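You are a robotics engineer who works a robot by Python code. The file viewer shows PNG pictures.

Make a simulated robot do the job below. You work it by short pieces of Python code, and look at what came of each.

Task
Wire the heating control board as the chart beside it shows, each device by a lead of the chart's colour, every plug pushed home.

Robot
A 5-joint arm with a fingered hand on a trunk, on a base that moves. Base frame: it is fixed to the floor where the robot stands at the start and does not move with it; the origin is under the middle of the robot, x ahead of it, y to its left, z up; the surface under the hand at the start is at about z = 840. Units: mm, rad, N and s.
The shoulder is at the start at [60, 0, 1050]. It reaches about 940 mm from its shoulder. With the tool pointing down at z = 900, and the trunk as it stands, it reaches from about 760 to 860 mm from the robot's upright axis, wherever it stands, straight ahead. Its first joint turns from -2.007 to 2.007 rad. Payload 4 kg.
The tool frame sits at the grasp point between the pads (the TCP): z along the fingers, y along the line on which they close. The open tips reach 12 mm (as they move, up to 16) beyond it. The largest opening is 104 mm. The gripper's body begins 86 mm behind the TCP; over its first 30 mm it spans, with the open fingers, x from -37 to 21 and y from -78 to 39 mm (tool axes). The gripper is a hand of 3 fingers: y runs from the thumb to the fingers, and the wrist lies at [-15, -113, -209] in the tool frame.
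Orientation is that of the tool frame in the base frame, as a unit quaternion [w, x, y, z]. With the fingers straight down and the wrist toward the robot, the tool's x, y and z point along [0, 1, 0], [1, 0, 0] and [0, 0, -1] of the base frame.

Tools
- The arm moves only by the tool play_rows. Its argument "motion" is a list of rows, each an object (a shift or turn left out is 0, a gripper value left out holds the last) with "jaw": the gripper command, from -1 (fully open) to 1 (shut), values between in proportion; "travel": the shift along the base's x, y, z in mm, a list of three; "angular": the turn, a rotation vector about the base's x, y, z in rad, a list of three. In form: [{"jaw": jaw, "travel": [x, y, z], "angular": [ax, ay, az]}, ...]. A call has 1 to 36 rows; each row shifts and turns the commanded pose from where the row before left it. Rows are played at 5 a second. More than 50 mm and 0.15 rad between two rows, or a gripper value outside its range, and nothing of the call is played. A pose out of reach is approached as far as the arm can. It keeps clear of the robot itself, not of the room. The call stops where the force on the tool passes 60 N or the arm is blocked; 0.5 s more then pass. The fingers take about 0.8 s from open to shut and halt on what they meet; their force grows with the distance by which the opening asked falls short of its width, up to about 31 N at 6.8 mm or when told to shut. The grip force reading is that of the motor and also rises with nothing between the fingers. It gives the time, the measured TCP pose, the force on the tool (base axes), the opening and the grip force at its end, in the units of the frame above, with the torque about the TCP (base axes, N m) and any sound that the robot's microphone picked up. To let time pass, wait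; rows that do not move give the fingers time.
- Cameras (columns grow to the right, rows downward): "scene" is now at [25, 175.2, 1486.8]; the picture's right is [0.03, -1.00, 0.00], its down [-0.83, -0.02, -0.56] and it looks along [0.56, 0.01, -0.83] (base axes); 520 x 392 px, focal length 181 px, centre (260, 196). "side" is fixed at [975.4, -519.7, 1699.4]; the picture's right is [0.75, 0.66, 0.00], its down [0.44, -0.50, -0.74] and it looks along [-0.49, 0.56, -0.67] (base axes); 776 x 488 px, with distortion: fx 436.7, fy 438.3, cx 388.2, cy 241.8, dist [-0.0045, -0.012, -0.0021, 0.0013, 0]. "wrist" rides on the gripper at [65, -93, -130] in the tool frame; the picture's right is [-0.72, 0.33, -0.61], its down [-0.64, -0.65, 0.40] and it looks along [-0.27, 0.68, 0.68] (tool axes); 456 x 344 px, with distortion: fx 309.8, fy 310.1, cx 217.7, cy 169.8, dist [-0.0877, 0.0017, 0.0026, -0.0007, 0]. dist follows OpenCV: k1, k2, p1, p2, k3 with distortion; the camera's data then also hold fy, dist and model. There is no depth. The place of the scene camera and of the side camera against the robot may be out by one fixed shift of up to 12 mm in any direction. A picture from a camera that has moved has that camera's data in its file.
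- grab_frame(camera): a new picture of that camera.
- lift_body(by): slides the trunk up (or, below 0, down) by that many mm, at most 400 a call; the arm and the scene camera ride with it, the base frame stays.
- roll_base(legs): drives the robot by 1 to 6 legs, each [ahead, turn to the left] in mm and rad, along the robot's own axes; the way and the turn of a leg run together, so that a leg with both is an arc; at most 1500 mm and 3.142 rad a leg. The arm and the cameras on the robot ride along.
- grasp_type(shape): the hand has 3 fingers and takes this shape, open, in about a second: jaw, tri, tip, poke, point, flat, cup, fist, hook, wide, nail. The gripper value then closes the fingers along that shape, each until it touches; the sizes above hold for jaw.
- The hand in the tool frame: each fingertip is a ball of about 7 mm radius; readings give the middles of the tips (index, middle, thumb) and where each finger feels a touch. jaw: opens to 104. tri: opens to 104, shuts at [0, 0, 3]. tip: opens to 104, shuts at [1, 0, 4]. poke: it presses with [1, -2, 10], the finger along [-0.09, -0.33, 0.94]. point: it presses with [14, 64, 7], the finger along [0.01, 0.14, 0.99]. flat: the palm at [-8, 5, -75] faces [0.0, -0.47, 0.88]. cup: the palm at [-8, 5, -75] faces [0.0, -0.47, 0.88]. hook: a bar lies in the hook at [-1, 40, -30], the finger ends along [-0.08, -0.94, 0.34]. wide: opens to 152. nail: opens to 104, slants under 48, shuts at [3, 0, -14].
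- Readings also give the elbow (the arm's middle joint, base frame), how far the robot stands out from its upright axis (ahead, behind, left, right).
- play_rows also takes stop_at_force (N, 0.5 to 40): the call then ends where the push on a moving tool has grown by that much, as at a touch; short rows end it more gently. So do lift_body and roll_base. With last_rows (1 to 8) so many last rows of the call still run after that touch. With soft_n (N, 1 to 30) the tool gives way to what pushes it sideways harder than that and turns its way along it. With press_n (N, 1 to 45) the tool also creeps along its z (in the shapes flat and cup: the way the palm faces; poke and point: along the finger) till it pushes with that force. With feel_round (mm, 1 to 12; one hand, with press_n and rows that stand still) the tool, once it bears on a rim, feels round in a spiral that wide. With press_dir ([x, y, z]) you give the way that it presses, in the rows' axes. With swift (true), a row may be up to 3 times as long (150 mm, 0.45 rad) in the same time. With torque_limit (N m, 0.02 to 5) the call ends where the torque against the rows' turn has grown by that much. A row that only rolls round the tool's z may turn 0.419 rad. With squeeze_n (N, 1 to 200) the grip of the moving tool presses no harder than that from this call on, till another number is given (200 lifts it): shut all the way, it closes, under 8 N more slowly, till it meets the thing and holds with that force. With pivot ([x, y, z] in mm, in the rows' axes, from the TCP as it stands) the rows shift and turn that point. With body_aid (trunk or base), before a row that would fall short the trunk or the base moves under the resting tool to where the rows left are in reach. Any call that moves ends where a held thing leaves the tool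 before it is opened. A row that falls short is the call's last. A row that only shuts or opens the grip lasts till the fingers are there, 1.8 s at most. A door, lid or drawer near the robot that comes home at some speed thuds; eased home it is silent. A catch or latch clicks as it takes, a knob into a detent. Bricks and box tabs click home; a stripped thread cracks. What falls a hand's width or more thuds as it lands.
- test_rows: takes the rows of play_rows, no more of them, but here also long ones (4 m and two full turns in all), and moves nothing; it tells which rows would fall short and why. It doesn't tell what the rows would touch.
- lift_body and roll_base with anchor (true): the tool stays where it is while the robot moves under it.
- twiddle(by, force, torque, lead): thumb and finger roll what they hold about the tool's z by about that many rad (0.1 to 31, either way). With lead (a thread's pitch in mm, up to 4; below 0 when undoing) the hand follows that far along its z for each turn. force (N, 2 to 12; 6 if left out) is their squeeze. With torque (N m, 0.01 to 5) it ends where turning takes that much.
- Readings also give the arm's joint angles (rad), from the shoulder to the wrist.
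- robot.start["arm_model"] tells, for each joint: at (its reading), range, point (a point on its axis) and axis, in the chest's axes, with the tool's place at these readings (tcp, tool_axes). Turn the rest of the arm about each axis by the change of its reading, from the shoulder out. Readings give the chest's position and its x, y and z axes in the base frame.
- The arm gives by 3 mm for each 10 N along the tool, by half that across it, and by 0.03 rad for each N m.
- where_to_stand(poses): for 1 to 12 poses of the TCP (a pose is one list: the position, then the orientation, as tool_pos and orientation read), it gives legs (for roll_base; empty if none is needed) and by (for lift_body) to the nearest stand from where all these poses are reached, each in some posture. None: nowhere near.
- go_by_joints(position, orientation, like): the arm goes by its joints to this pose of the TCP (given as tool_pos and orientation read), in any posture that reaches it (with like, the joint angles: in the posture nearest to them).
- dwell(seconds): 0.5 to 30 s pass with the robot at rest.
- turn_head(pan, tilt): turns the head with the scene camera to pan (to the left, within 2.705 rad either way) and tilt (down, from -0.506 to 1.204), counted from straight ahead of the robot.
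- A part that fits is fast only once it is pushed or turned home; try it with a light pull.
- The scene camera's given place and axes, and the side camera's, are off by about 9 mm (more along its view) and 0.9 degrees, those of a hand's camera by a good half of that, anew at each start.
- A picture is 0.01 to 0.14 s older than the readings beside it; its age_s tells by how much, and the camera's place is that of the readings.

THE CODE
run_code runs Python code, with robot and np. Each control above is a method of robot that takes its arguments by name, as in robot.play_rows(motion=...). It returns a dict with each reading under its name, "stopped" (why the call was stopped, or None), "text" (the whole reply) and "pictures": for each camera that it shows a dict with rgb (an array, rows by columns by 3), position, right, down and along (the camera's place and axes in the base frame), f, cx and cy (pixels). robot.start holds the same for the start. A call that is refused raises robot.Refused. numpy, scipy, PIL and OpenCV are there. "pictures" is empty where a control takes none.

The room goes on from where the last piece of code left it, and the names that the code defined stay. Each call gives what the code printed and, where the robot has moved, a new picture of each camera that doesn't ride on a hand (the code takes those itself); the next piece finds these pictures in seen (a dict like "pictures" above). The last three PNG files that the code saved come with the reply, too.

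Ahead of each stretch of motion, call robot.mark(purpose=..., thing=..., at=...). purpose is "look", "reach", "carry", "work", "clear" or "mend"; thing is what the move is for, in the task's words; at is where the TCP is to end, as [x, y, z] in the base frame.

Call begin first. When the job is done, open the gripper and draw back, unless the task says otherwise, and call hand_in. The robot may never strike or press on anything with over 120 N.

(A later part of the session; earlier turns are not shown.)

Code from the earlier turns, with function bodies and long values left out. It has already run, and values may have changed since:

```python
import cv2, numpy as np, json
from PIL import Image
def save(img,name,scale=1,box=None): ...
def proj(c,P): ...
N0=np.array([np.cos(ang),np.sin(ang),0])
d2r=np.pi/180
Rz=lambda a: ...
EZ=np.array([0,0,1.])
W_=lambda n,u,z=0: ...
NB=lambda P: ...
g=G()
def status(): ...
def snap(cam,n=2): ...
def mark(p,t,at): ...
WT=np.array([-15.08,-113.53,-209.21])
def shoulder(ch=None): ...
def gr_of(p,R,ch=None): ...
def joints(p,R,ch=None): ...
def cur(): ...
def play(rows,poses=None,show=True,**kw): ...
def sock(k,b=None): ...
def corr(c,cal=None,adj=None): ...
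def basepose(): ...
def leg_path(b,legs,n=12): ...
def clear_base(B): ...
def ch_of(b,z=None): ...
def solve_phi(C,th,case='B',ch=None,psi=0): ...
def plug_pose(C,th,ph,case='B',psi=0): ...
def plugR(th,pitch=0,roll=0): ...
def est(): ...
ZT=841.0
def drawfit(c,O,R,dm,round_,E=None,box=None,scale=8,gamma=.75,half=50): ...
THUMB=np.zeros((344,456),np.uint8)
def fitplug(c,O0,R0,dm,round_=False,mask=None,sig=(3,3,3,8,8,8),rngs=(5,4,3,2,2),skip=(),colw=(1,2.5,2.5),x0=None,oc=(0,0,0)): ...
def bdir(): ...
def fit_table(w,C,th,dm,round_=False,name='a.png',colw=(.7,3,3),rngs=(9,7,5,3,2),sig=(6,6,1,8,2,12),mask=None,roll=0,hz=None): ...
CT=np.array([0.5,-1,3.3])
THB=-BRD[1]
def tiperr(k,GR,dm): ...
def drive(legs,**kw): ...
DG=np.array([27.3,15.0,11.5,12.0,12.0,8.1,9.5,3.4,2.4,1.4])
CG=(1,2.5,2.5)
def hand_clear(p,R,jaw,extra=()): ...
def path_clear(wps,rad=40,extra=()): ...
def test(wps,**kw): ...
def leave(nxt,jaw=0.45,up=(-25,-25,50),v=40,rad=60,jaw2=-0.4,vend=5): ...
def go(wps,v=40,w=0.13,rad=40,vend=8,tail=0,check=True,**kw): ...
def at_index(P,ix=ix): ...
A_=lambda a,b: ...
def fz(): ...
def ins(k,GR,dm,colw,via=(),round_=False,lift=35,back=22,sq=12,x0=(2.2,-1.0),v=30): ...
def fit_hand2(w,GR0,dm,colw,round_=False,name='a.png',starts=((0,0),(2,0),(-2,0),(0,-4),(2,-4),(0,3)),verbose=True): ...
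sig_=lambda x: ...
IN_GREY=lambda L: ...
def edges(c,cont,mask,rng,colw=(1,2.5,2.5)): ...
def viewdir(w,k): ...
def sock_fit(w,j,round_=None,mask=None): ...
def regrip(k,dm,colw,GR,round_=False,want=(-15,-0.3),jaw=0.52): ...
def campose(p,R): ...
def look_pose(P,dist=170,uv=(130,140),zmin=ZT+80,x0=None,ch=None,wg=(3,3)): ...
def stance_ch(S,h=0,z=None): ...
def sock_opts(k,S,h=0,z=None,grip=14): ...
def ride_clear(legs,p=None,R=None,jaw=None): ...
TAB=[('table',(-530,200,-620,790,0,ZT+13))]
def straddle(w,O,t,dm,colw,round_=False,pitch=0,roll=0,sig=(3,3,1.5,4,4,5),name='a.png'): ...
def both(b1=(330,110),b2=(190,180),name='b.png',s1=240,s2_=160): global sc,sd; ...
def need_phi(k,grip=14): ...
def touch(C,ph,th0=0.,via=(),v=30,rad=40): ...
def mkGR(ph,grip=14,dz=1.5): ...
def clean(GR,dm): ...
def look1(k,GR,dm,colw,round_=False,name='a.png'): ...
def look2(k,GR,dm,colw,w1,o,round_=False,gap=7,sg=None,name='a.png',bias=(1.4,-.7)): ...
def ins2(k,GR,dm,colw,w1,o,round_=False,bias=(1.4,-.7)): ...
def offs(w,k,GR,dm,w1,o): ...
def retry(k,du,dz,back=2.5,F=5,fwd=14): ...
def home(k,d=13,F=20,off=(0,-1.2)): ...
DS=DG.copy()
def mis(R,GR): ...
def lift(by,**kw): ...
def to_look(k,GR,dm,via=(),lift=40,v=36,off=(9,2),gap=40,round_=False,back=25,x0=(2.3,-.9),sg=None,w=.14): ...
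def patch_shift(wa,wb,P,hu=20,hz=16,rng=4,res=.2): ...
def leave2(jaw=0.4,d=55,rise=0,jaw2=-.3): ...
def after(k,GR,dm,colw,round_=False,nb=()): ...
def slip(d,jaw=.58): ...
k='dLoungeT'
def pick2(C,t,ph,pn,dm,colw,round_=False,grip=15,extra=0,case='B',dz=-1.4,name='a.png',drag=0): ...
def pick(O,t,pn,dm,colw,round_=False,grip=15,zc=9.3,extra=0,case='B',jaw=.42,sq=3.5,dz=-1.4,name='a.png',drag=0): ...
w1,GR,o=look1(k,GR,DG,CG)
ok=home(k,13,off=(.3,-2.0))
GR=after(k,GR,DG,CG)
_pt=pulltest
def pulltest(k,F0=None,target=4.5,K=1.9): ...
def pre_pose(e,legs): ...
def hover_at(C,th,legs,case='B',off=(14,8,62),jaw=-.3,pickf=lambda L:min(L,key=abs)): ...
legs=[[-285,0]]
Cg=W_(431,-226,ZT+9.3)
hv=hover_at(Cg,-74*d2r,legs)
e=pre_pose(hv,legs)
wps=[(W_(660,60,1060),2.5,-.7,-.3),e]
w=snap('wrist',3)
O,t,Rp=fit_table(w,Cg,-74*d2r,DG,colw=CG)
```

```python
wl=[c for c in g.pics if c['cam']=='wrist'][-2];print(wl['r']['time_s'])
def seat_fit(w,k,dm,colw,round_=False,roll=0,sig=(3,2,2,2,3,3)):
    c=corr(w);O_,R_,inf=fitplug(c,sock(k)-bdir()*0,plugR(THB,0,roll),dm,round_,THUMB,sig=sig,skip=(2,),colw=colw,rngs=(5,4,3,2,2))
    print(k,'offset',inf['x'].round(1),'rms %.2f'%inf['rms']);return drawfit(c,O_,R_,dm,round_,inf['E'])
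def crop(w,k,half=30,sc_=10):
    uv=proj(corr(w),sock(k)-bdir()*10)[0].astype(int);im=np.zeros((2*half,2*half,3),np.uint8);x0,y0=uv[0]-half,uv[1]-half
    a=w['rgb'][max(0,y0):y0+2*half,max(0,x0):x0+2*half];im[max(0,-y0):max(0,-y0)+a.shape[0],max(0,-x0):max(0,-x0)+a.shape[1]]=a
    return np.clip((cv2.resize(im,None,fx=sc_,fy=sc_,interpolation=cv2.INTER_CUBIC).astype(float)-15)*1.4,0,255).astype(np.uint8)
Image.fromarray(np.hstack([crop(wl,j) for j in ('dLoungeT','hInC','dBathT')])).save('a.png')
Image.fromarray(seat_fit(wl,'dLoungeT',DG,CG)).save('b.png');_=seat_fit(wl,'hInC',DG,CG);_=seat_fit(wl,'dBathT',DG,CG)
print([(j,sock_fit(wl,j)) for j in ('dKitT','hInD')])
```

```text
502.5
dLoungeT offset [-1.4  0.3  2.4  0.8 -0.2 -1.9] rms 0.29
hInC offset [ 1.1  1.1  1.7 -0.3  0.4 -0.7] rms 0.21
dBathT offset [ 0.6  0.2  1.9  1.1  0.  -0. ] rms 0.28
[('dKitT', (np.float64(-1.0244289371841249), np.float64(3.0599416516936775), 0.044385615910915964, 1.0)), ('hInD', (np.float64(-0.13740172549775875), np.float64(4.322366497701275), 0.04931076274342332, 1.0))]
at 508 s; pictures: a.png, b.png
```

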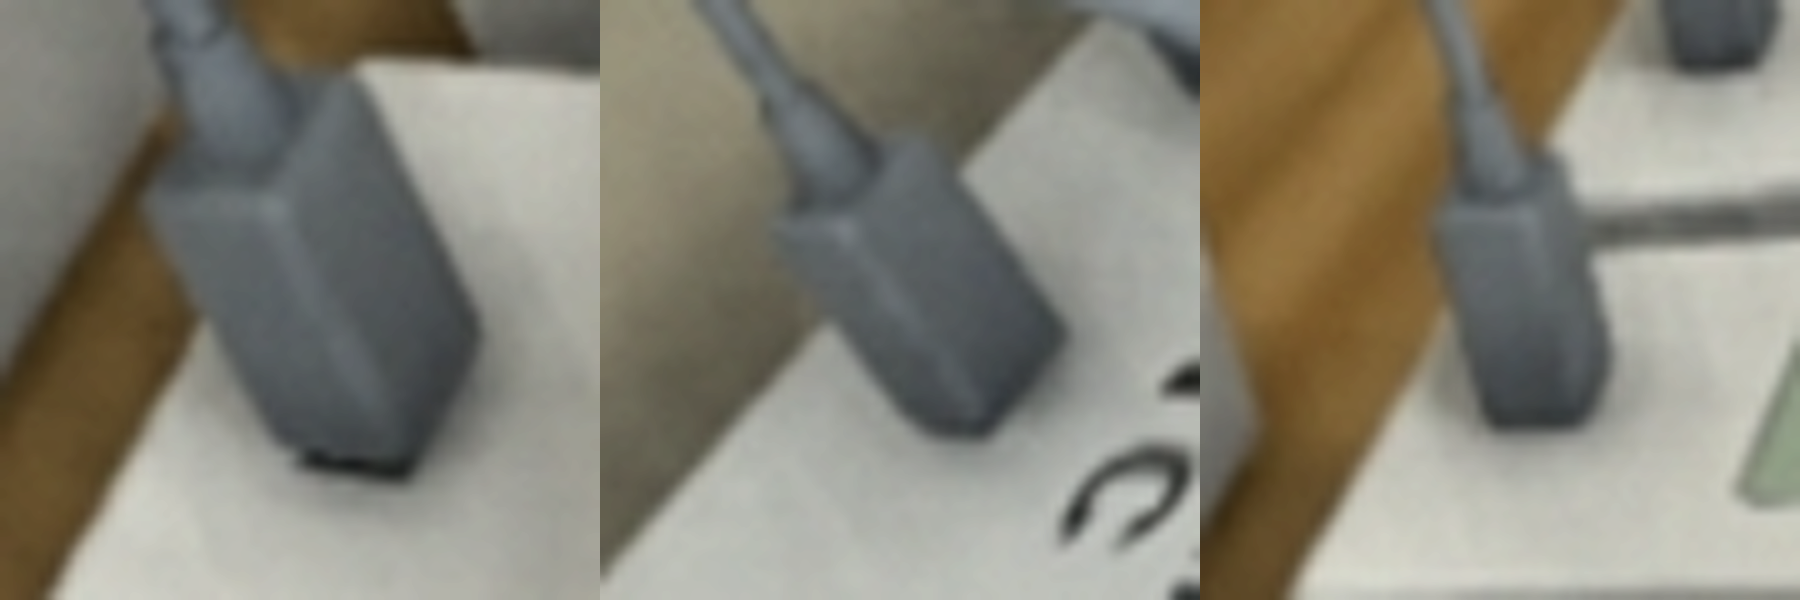

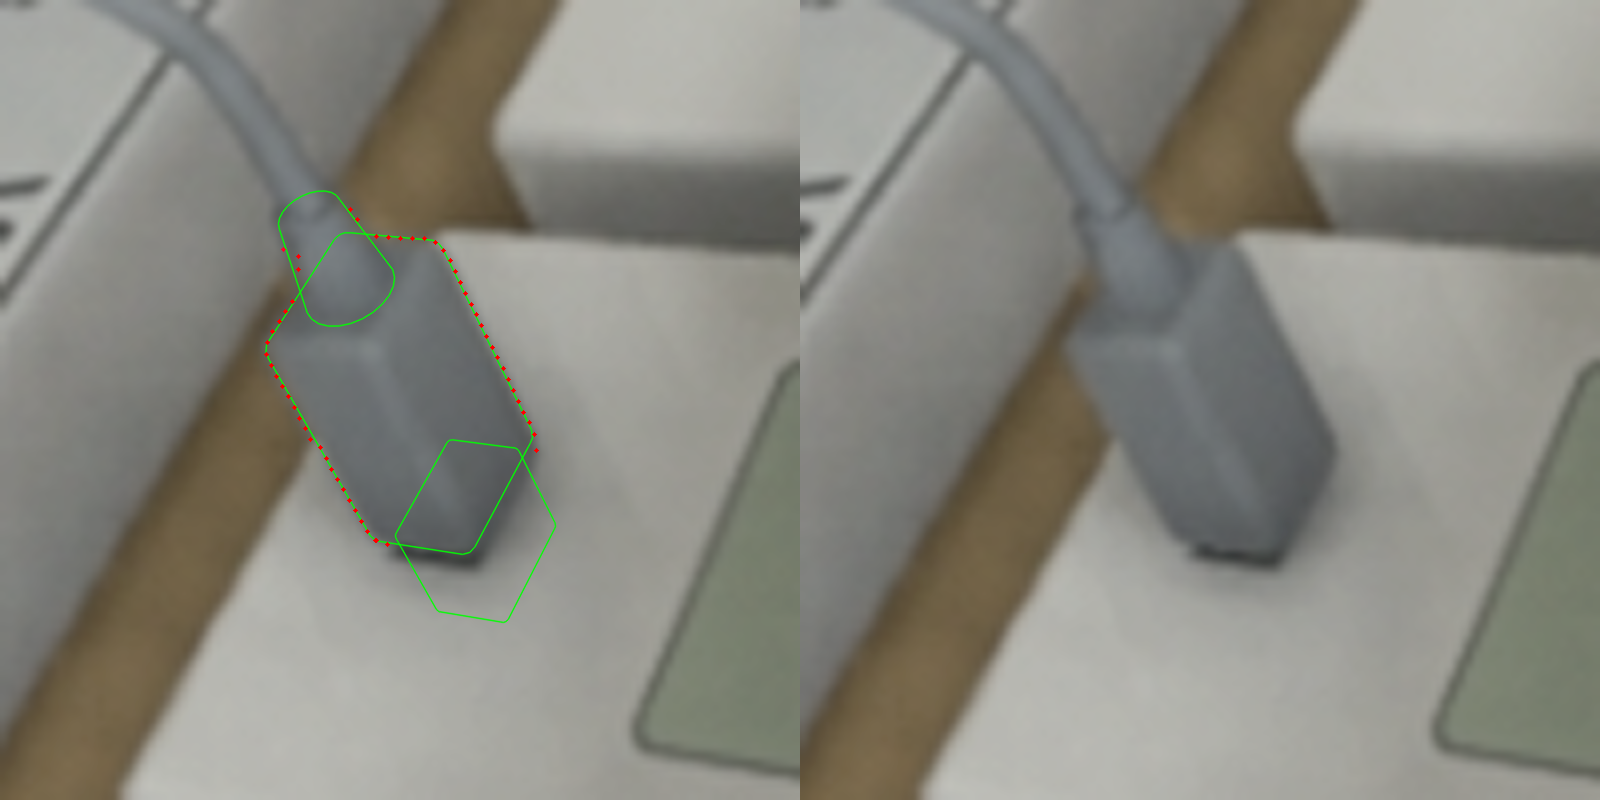

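```python
def pulltest(k,F0=None,target=2.6,K=2.05): return _pt(k,F0,target,K)
k='hInD';fw=[[283,0]];chF=ch_of(leg_path(basepose(),fw,1)[-1]);print(NB(chF[0]),clear_base(leg_path(basepose(),fw)).min())
pn=max(solve_phi(sock(k)-bdir()*14,THB,'B',chF));print(pn/d2r)
GR=pick(O,t,pn+5.5*d2r,DG,CG,drag=50,dz=-1.3,zc=9.0)
```

```text
[ 214.941 -164.543 1212.4  ] 25.54669800655671
39.125122343700085
pick phi 20.015759396360405
t 509.9 stop: None | tcp nuz [ 431.  -225.1  853.2] F nuz [0.2 0.2 0. ] w 27.6 gf 0.1 | base [ -65.4 -132.  1214.3] -6.8 q [ 0.063  0.848  2.29  -0.721 -0.55 ]
   >> joints allow a turn about the tool's z of: [0.0, 0.0]
   err nuz [-0.6 -1.1 -0.1] rot [-0.17 -0.05  0.34]
t 511.5 stop: None | tcp nuz [ 431.  -225.1  853.3] F nuz [-0.2  0.1  0. ] w 10.8 gf 3.3 | base [ -65.4 -132.  1214.3] -6.8 q [ 0.063  0.846  2.29  -0.721 -0.55 ]
   >> mean force: [0.01, -0.03, 0.18] | touch: [[0.8, 8.4, 3.2], -, [0.5, -7.4, 2.1]] | joints allow a turn about the tool's z of: [0.0, 0.0]
t 513.8 stop: None | tcp nuz [ 448.  -213.7  850.2] F nuz [-0.4  0.2  1.3] w 11.0 gf 3.8 | base [ -65.6 -132.  1214.4] -6.8 q [-0.002  0.995  2.313 -1.134 -1.023]
   >> touch: [[0.8, 7.7, 3.3], -, [1.0, -6.8, 3.3]] | joints allow a turn about the tool's z of: [0.0, 0.0]
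   err nuz [ 0.9  1.4 -1.2] rot [-0.02  0.   -0.03]
pinch in plug [-12.3   0.1   1.5] phi 45.5 yaw -0.3 roll 3.2 rms 0.13 n 46 scores [np.float64(0.34), np.float64(0.34), np.float64(0.34), np.float64(0.33), np.float64(0.32)] tips [[-15.5, -0.2, 21.8], [-15.9, -0.5, 21.8], [-15.7, -0.4, 21.9]]
at 514 s; pictures: scene, side, a.png
```

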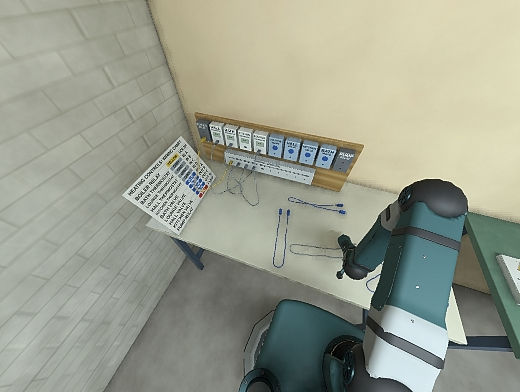

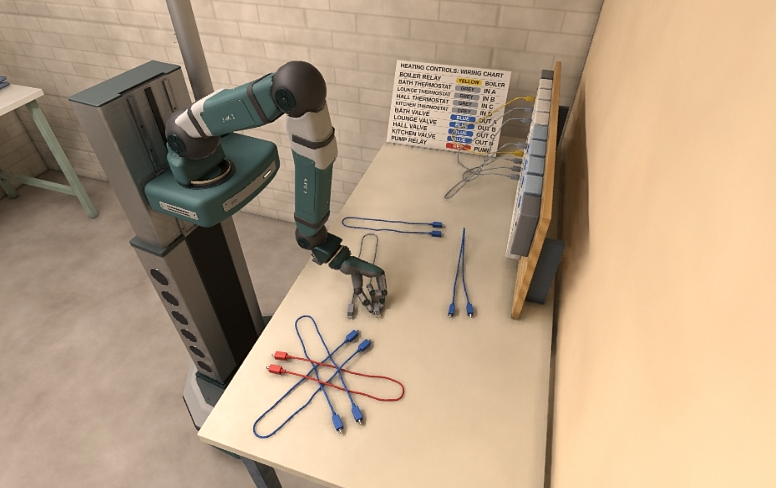

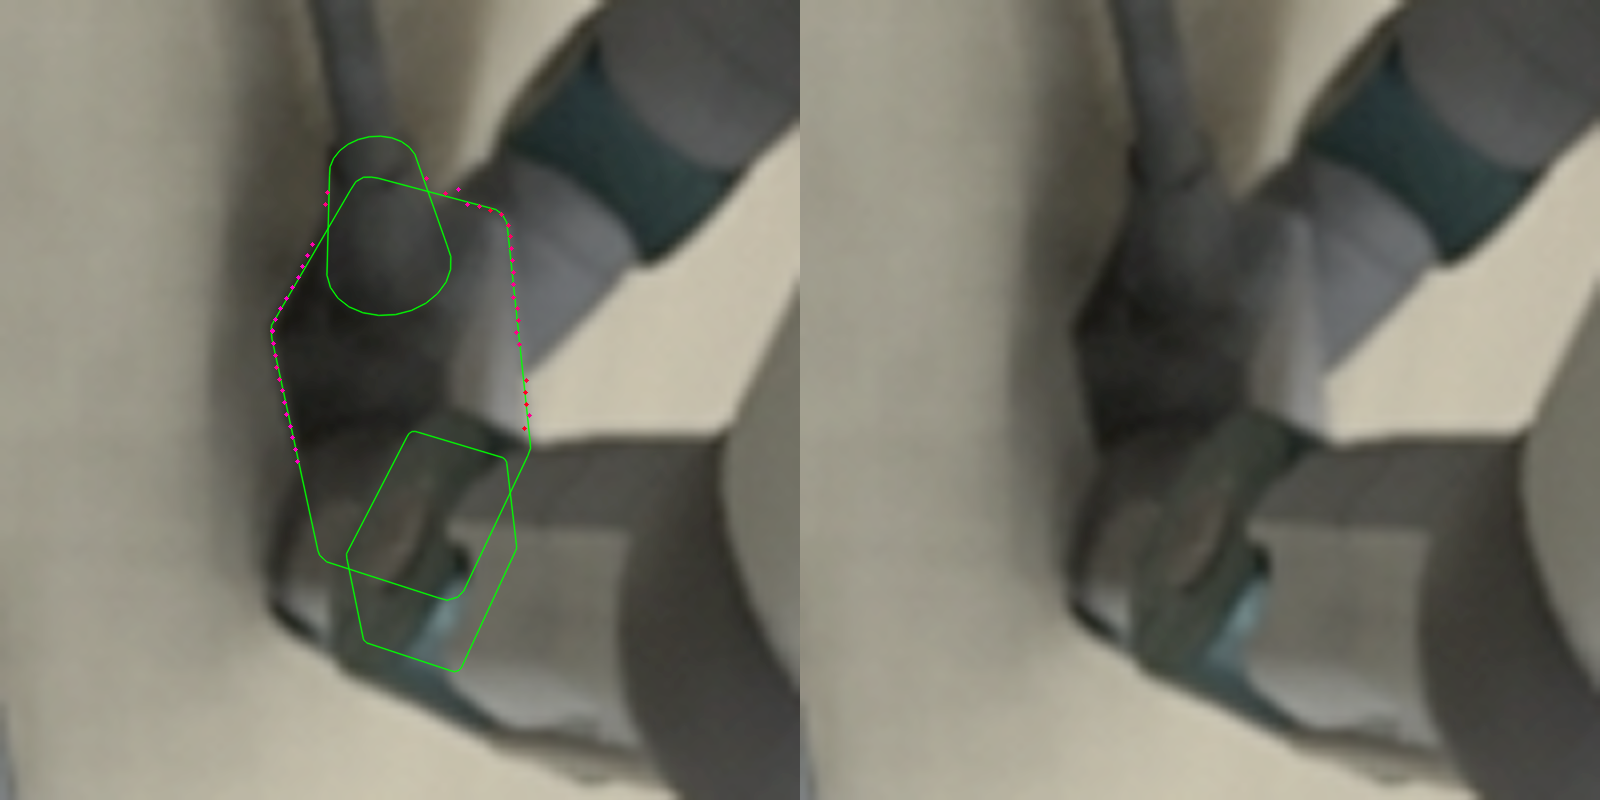

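```python
play([{'jaw':1}],squeeze_n=12,show=False)
p,R=est();gm,q7,_=gr_of(p,R)
e=pre_pose((W_(615,262,945),2.25,-.93,1),fw);print(NB(e[0]))
wps=[(p+EZ*60+N0*15,gm,q7,1),(W_(480,30,965),2.25,-.95,1),e]
mark('carry','grey lead',sock(k)-bdir()*14)
go(wps,v=42,rad=[30,150],vend=12)
drive(fw)
w=snap('wrist',1);both(b1=(330,130),s1=220,b2=(180,170),s2_=170);GR=fit_hand2(w,GR,DG,CG,starts=((0,0),(0,-5),(0,-10)));print(need_phi(k)/d2r)
```

```text
[333.982 295.434 945.   ]
t 518.2 stop: None | tcp nuz [334.9 294.7 946.1] F nuz [0.1 1.3 0.2] w 9.4 gf 12.1 | base [ -65.4 -131.8 1214.3] -6.8 q [-1.058  0.703  2.135 -0.583 -0.927]
   >> touch: [[1.0, 7.9, 3.2], -, [0.1, -6.7, 1.7]] | joints allow a turn about the tool's z of: [0.0, 0.0]
   err nuz [ 0.9 -0.7  1.1] rot [-0.06  0.33 -0.32]
t 520.4 stop: None | tcp nuz [615.1 263.1 946.7] F nuz [-0.7  0.2 -0.4] w 9.5 gf 12.4 | base [ 214.  -164.3 1213. ] -6.7 q [-1.059  0.703  2.136 -0.592 -0.929]
   >> touch: [[0.9, 7.7, 2.9], -, [1.3, -7.7, 2.0]]
pinch in plug [-11.8   0.    1.5] phi 42.8 yaw -1.2 roll 1.7 rms 0.35 n 48 scores [np.float64(0.64), np.float64(0.61), np.float64(0.59)] tips [[-15.9, -0.8, 20.7], [-16.2, -1.2, 20.5], [-15.5, -0.5, 20.6]]
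39.24034620164201
at 521 s; pictures: scene, side, b.png, a.png
```

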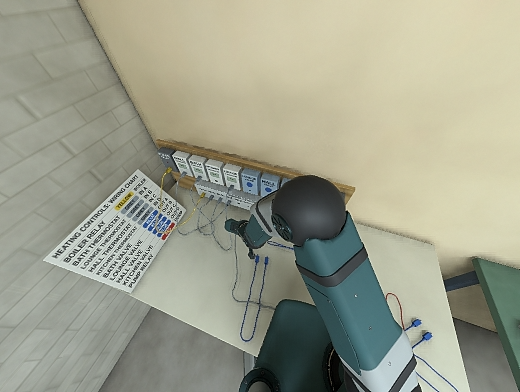

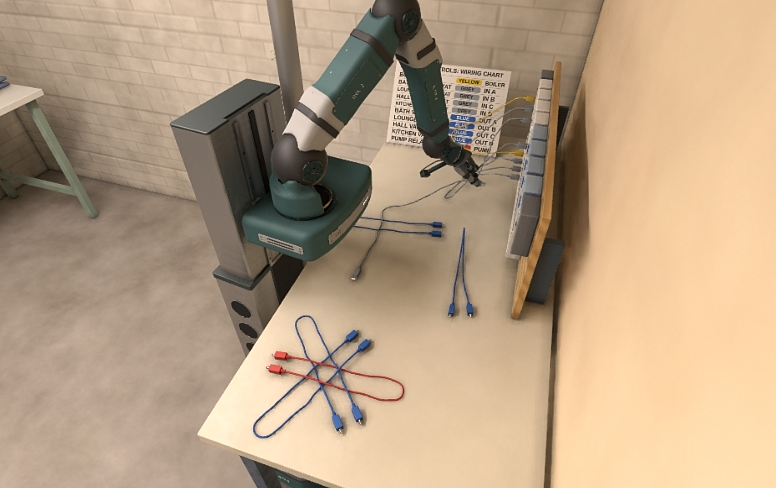

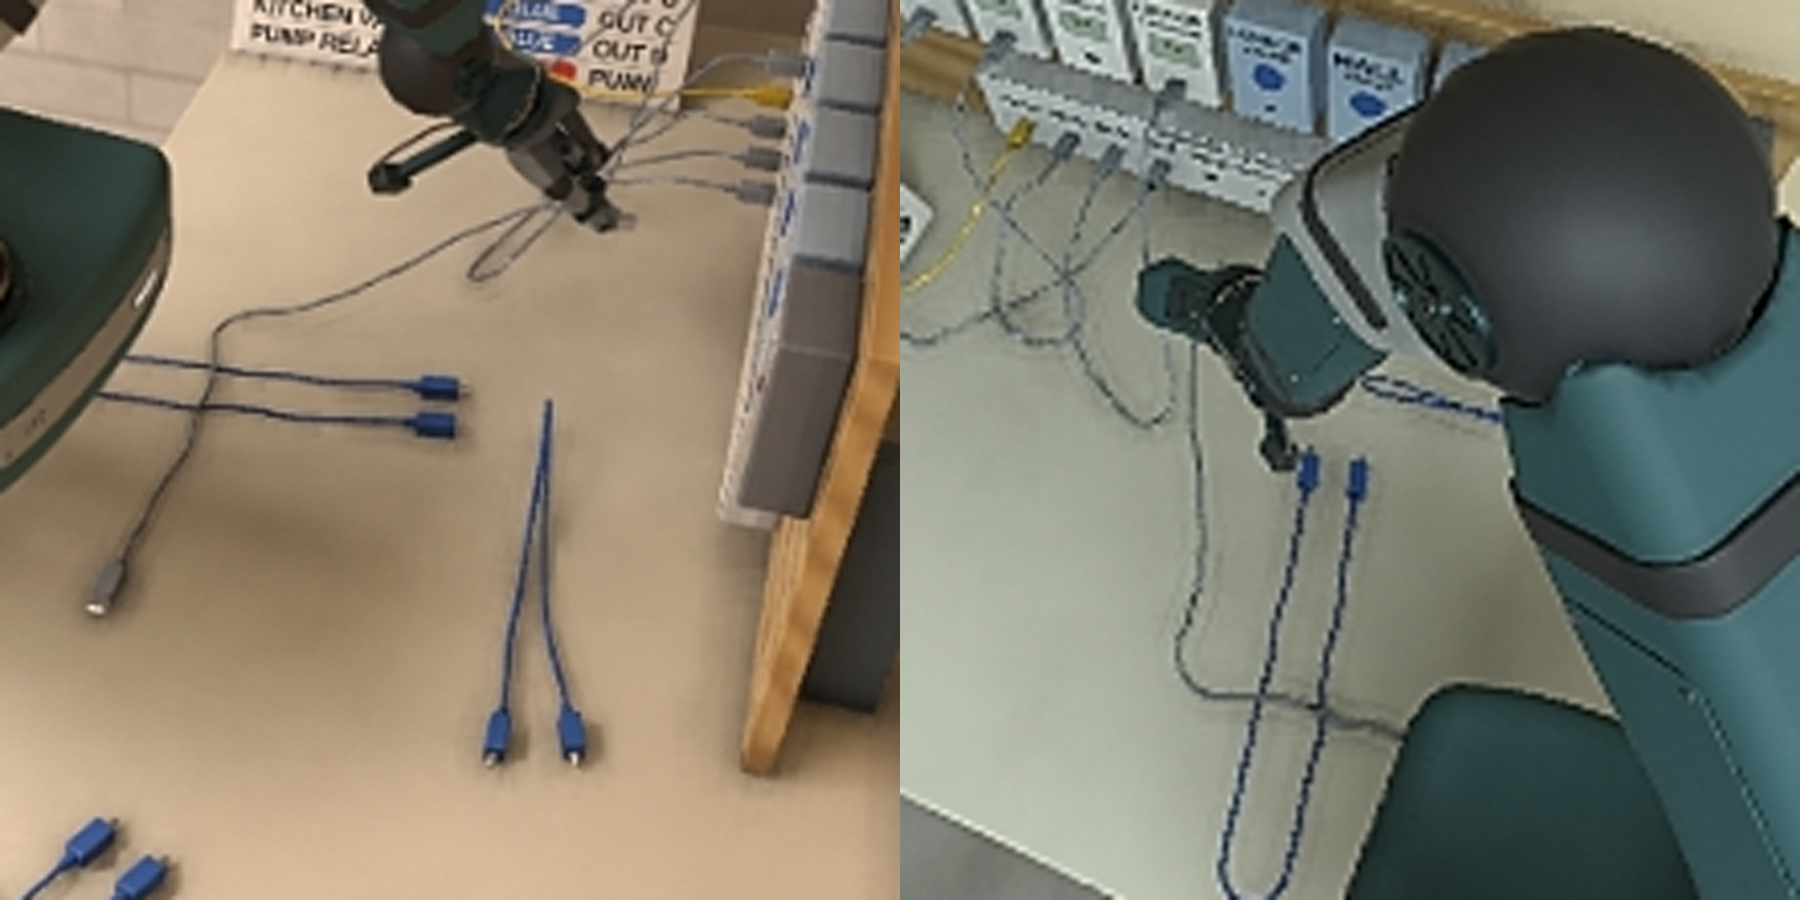

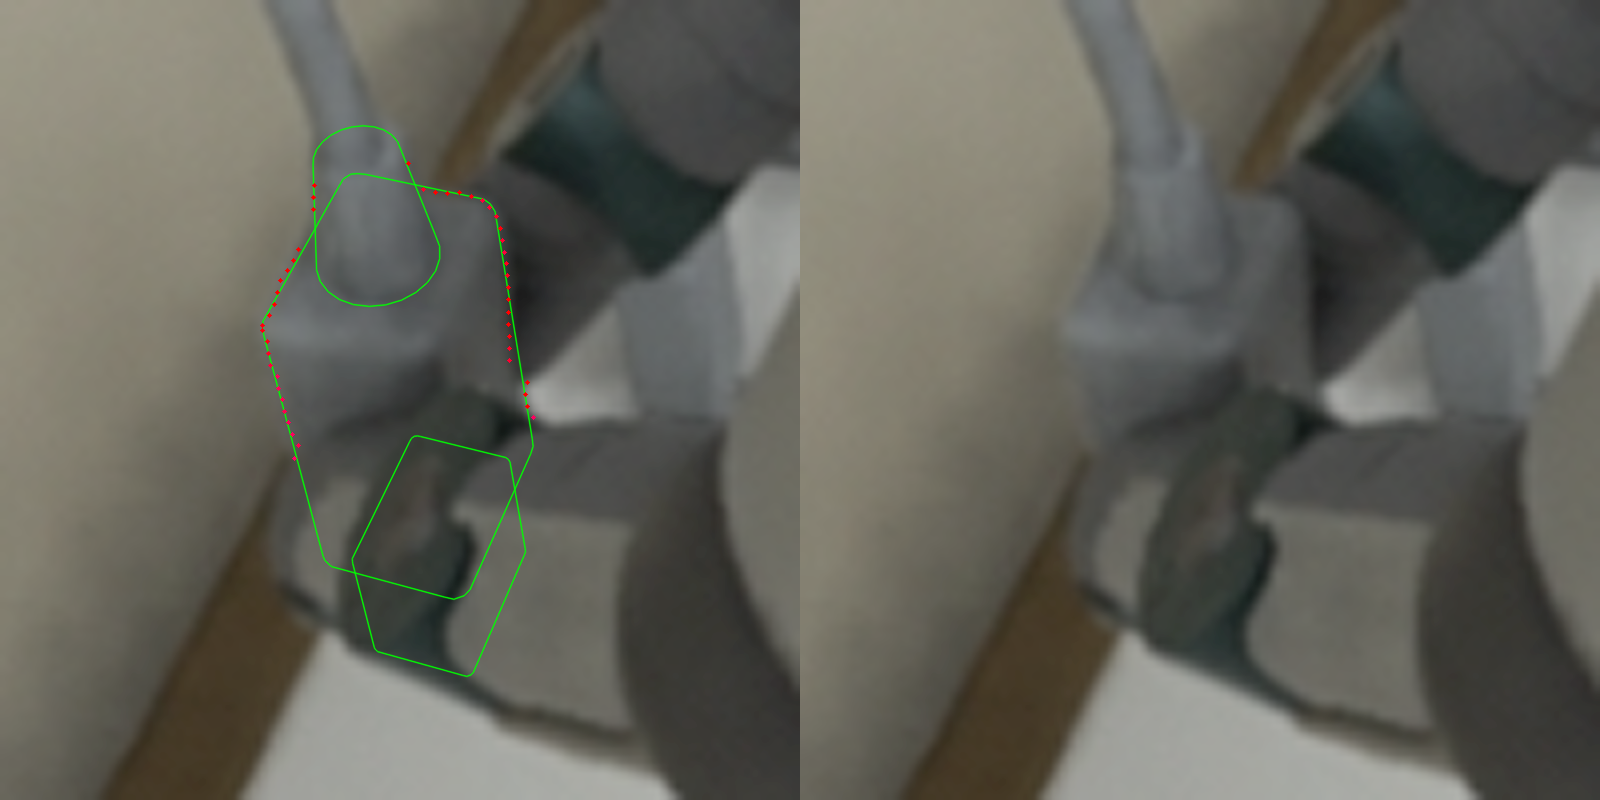

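```python
to_look(k,clean(GR,DG),DG,lift=0,v=26,back=16)
w1,GR,o=look1(k,GR,DG,CG);save(w1['rgb'],'c.png',2);g.w1=w1
```

```text
clear (54.8, 'hub', array([  0., -14.,   3.])) mis [ 0.4 -3.6  3.5]
t 522.7 stop: None | tcp nuz [673.  332.5 923. ] F nuz [-0.  -0.3 -0.7] w 9.8 gf 12.3 | base [ 215.8 -164.6 1213.2] -6.7 q [-1.049  0.899  1.792 -0.464 -0.925]
   >> touch: [[1.8, 8.0, 3.6], -, [-0.9, -7.0, 1.7]] | joints allow a turn about the tool's z of: [0.0, 0.0]
   err nuz [-0.5  1.3  0.6] rot [ 0.29 -0.14  0.16]
pinch in plug [-11.5   0.1   1.9] phi 46.0 yaw 0.3 roll 1.0 rms 0.29 n 47 scores [np.float64(0.6), np.float64(0.6), np.float64(0.59)] tips [[-14.5, -0.2, 21.6], [-14.7, -0.3, 21.5], [-14.8, -0.3, 21.6]]
    hInD du 0.5 dz 1.3 area 123 size 13.2 x 9.6 True
  tip-model [-40.1  11.9   0.1] mis [ 0.6 -6.6  3.7]
at 523 s; pictures: scene, side, a.png, c.png
```

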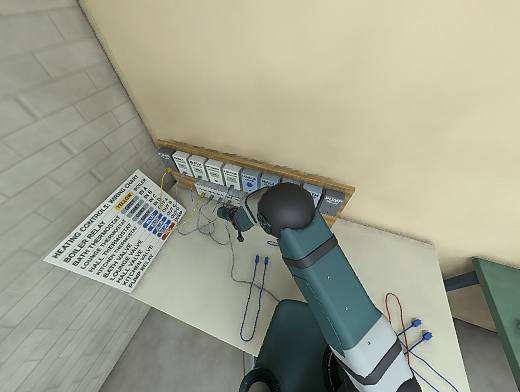

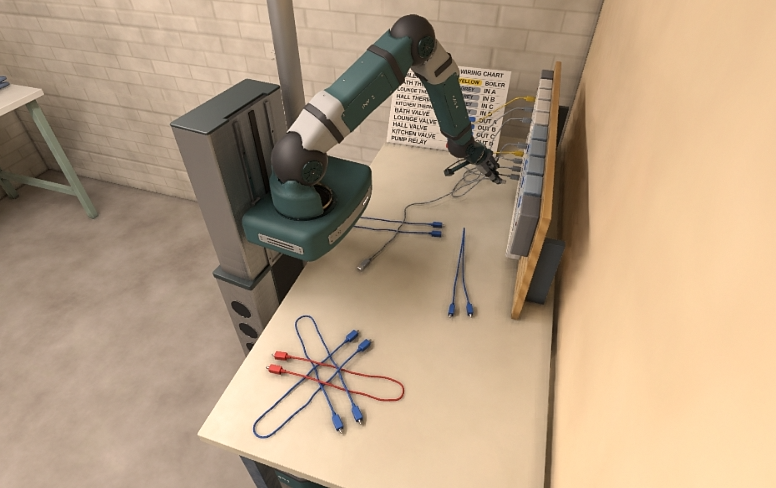

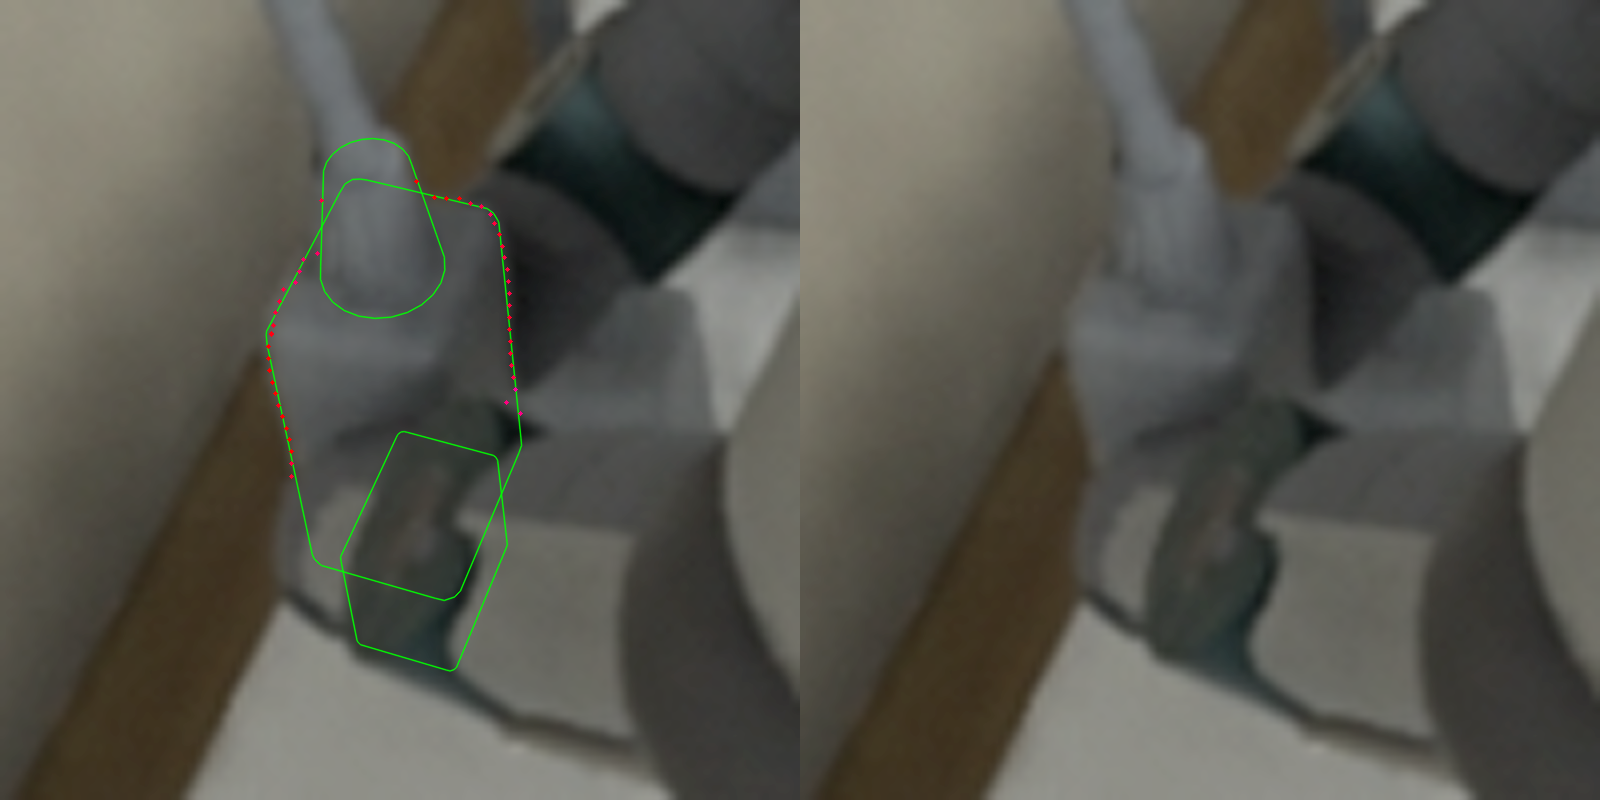

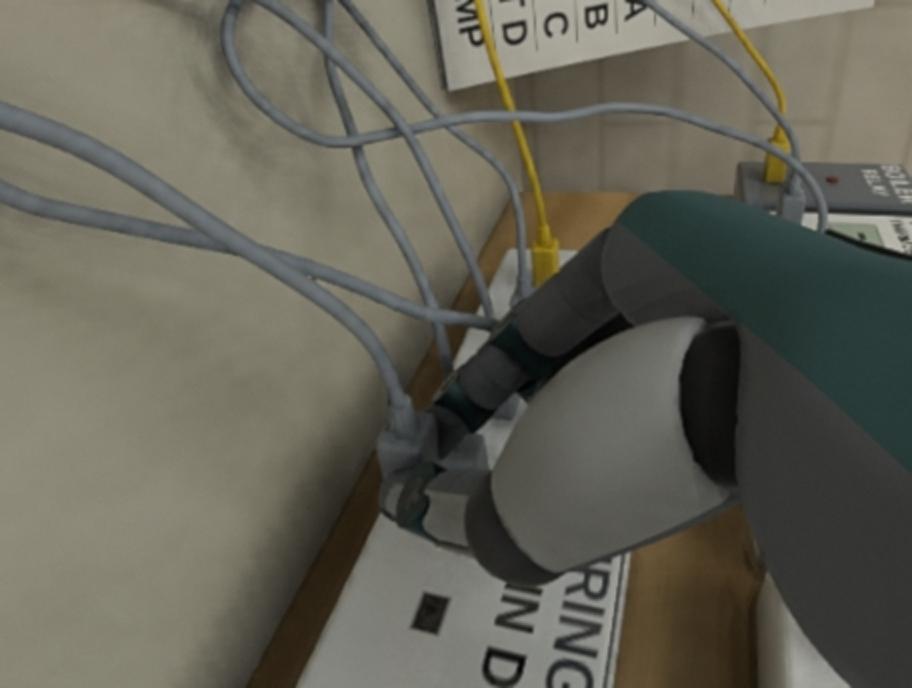

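```python
import inspect
status()
```

```text
t 522.7 stop: None | tcp nuz [673.  332.5 923. ] F nuz [-0.  -0.3 -0.7] w 9.8 gf 12.3 | base [ 215.8 -164.6 1213.2] -6.7 q [-1.049  0.899  1.792 -0.464 -0.925]
   >> touch: [[1.8, 8.0, 3.6], -, [-0.9, -7.0, 1.7]] | joints allow a turn about the tool's z of: [0.0, 0.0]
at 523 s; pictures: none, as the robot has not moved
```

```python
w=snap('wrist',1);save(w['rgb'],'a.png',2)
print(GR,o,DG,DS,CG,CT)
```

```text
(array([-6.138, -0.209, 12.955]), array([[-0.695, -0.01 , -0.719],
       [ 0.005,  1.   , -0.018],
       [ 0.719, -0.016, -0.695]])) [0.491 1.326] [27.3 15.  11.5 12.  12.   8.1  9.5  4.1  2.8  1.4] [27.3 11.5 15.  12.   8.1 12.   9.5  4.1  2.8  1.4] (1, 2.5, 2.5) [ 0.5 -1.   3.3]
at 523 s; pictures: a.png
```

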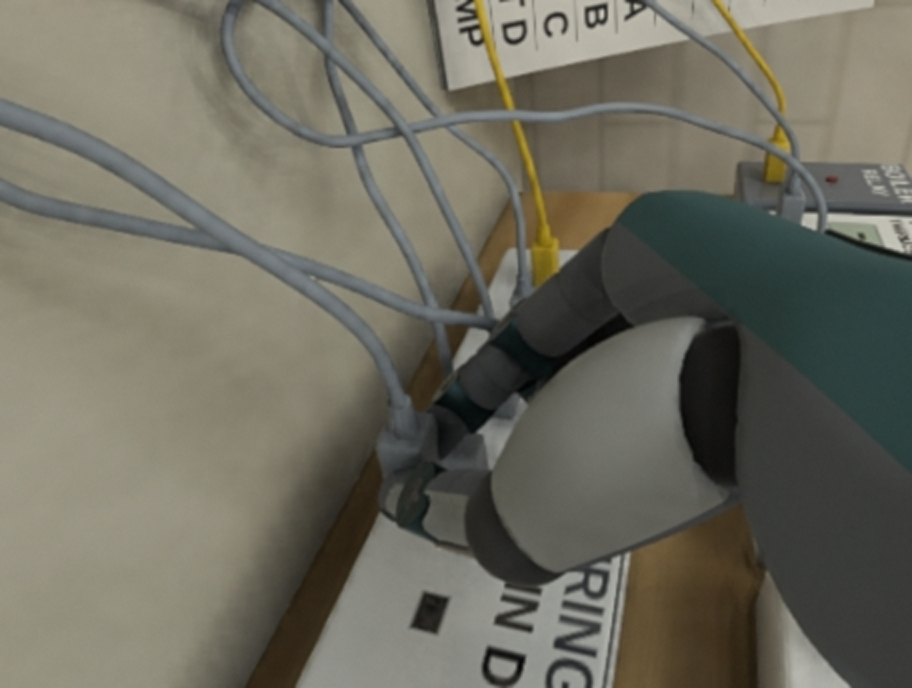

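```python
k='hInD'
ok=ins2(k,GR,DG,CG,w1,o,bias=(1.1,-1.0))
if ok: GR=after(k,g.GR,DG,CG)
```

```text
planned mis [ 0.4 -3.   3.3]
t 524.2 stop: None | tcp nuz [706.9 323.5 921.4] F nuz [-0.5 -0.6  0.4] w 9.8 gf 12.2 | base [ 216.  -164.6 1213.2] -6.7 q [-1.002  0.93   1.759 -0.503 -0.99 ]
   >> touch: [[0.0, 8.1, 2.6], -, [0.1, -6.7, 2.5]] | joints allow a turn about the tool's z of: [0.0, 0.0]
   err nuz [0.3 0.6 0.7] rot [ 0.    0.11 -0.25]
pinch in plug [-11.9  -0.    1.5] phi 42.6 yaw -1.0 roll 0.0 rms 0.38 n 48 scores [np.float64(0.57), np.float64(0.57), np.float64(0.55)] tips [[-16.1, -0.6, 20.7], [-16.2, -0.7, 20.8], [-16.0, -0.4, 20.7]]
  align [ -1.5    0.     0.88 744.38] True tip-model [-4.9  0.9  1.8] aim [0.1 0.3] need [-0.8 -1.5] mis [0.5 0.3 3. ]
t 526.3 stop: stopped in row 7: the force on the tool changed by as much as was asked; the commanded pose now lies on the row's line, as far along as the tool got | tcp nuz [719.1 322.6 919.3] F nuz [-2.2  1.1  1.2] w 10.3 gf 12.5 | base [ 215.8 -164.6 1213.2] -6.7 q [-0.986  0.944  1.728 -0.483 -0.99 ]
   >> touch: [[0.9, 8.0, 3.0], -, [0.8, -7.2, 2.5]] | joints allow a turn about the tool's z of: [0.0, 0.0] | stopped in row 7: the force on the tool changed by as much as was asked; the commanded pose now lies on the row's line, as far along as the tool got
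   err nuz [-8.6  0.5 -0.2] rot [ 0.03 -0.04  0.39]
  tip-socket [6.1 0.5 0.7] tips [0.9, 9.4, 2.7] [1.1, -9.6, 1.7]
pinch in plug [-11.2  -0.1   1.7] phi 43.2 yaw -1.5 roll -1.9 rms 0.45 n 47 scores [np.float64(0.46), np.float64(0.44), np.float64(0.44), np.float64(0.44)] tips [[-15.3, -0.9, 20.5], [-15.9, -1.3, 20.5], [-15.9, -1.3, 20.4]]
tip-socket [5.4 0.1 0.3] mis [-1.3 -0.2  0.6] cam [8.2 0.1 0.4] align [  4.    -4.     0.16 519.56] []
at 526 s; pictures: scene, side, a.png, b.png
```

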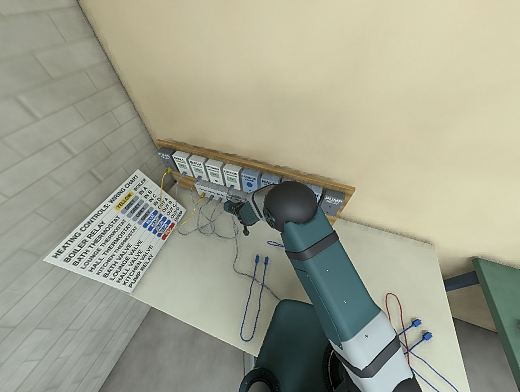

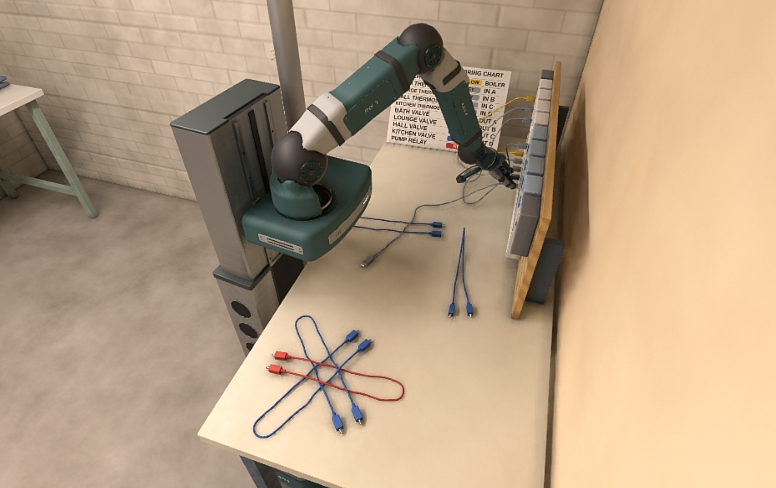

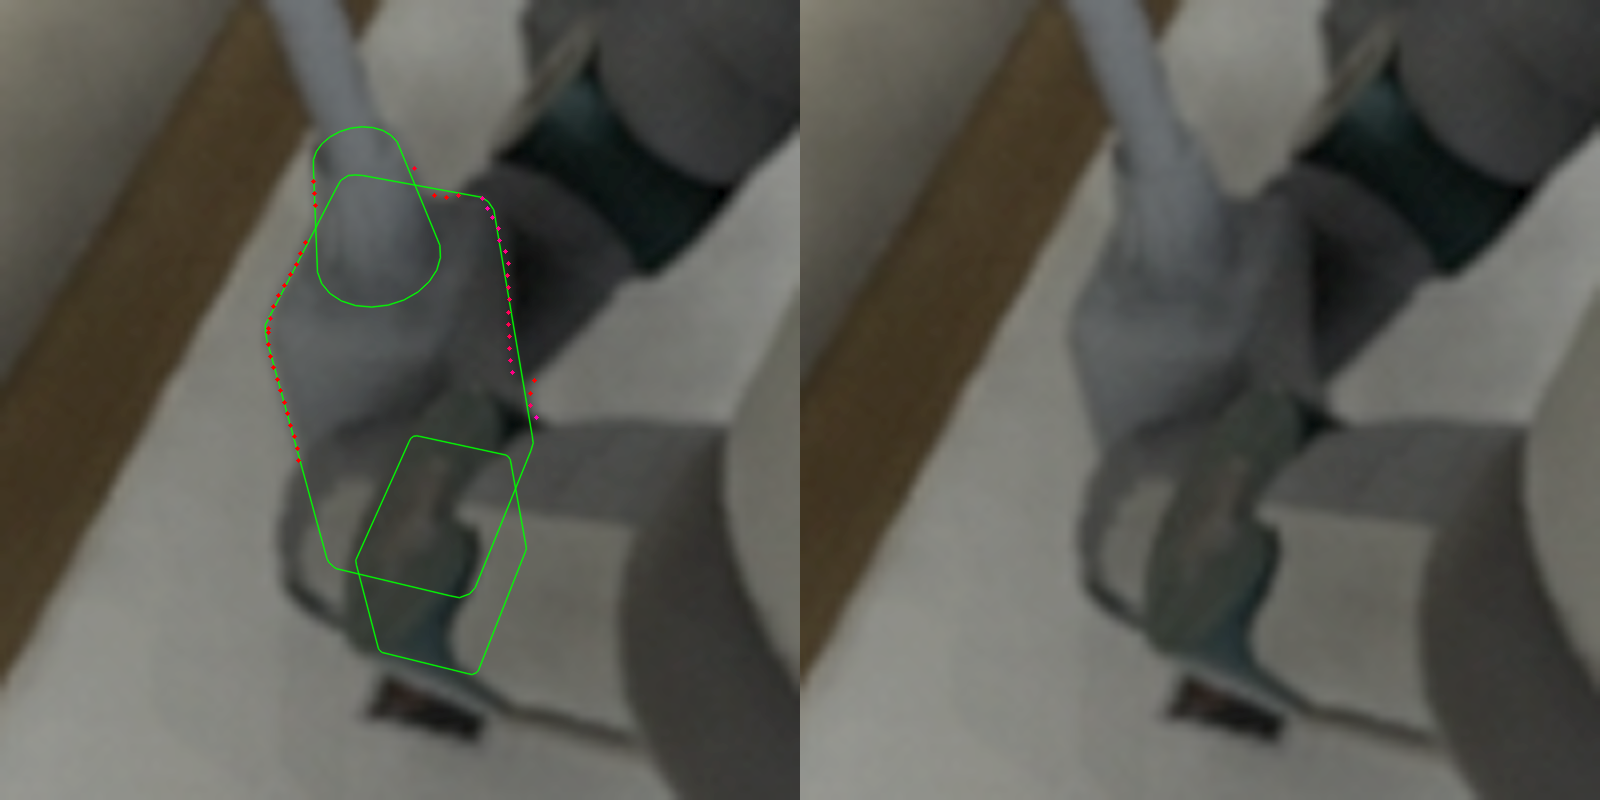

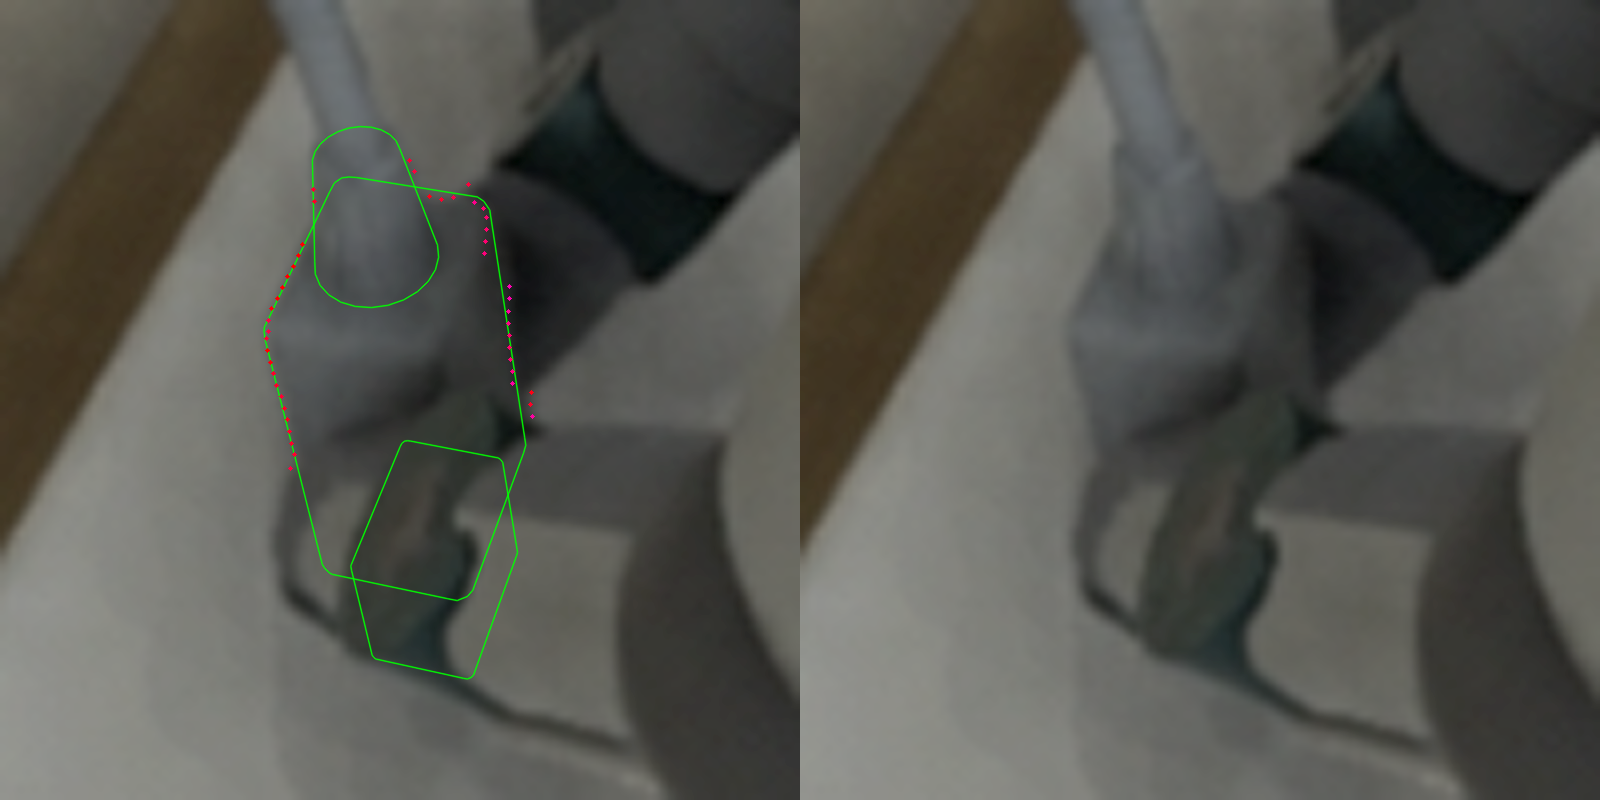

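```python
p,R=cur();print(g.r['fingertips']);
for t in g.r['fingertips']: print(NB(p+R@np.array(t)).round(1))
print(NB(sock(k)).round(1)); print(hand_clear(p+bdir()*6,R,1))
print(g.r['text'])
```

```text
[[0.9, 9.4, 2.7], [-9.4, -2.2, -59.3], [1.1, -9.6, 1.7]]
[720.  332.1 916.8]
[685.7 319.  969.1]
[719.7 313.  917.2]
[738.9 322.3 914.4]
(3.3, 'hub', array([  0., -14.,   3.]))
time_s: 526.3
tool_pos: [523.6, 589.1, 919.3]
orientation: [0.356, -0.206, 0.908, 0.086]
contact_force: [-2.5, 0.1, 1.2]
torque: [0.03, 0.01, 0.0]
grip_width: 10.3
gripper_force: 12.5
shape: tip
fingertips: [[0.9, 9.4, 2.7], [-9.4, -2.2, -59.3], [1.1, -9.6, 1.7]]
touch: [[0.9, 8.0, 3.0], -, [0.8, -7.2, 2.5]]
joint angles: [-0.986, 0.944, 0.0, 1.728, 0.0, -0.483, -0.99]
elbow: [399.3, 243.8, 1380.7]
joints allow a turn about the tool's z of: [0.0, 0.0]
trunk travel left (down, up): [-726.0, 264.0]
robot x, y, heading: [264.0, -63.1, 0.304]
stands out: [460.0, 286.0, 577.0, 326.0]
chest position: [264.3, -61.7, 1213.2]
chest axes: [[0.9537, 0.3007, 0.0002], [-0.3007, 0.9537, -0.0003], [-0.0002, 0.0003, 1.0]]
head pan, tilt: [0.45, 0.902]
stopped in row 7: the force on the tool changed by as much as was asked; the commanded pose now lies on the row's line, as far along as the tool got
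at 526 s; pictures: none, as the robot has not moved
```

```python
s=home(k,13,off=(0,-0.8));print('snap',s, 'tip-socket',tiperr(k,GR,DG).round(1))
w=snap('wrist',1);save(w['rgb'],'a.png',2)
```

```text
t 528.3 stop: None | tcp nuz [727.1 320.9 920. ] F nuz [-15.5   0.8   2.8] w 7.4 gf 30.6 | base [ 212.1 -165.5 1212.9] -6.7 q [-0.976  0.955  1.703 -0.464 -0.986]
   >> touch: [[0.5, 9.4, 2.9], -, [1.8, -5.3, 1.8]] | joints allow a turn about the tool's z of: [0.0, 0.0] | heard: snap
   err nuz [-5.  -1.2  1.4] rot [-0.2   0.    0.22]
snap True tip-socket [13.4 -1.9  0.9]
at 528 s; pictures: scene, side, a.png
```

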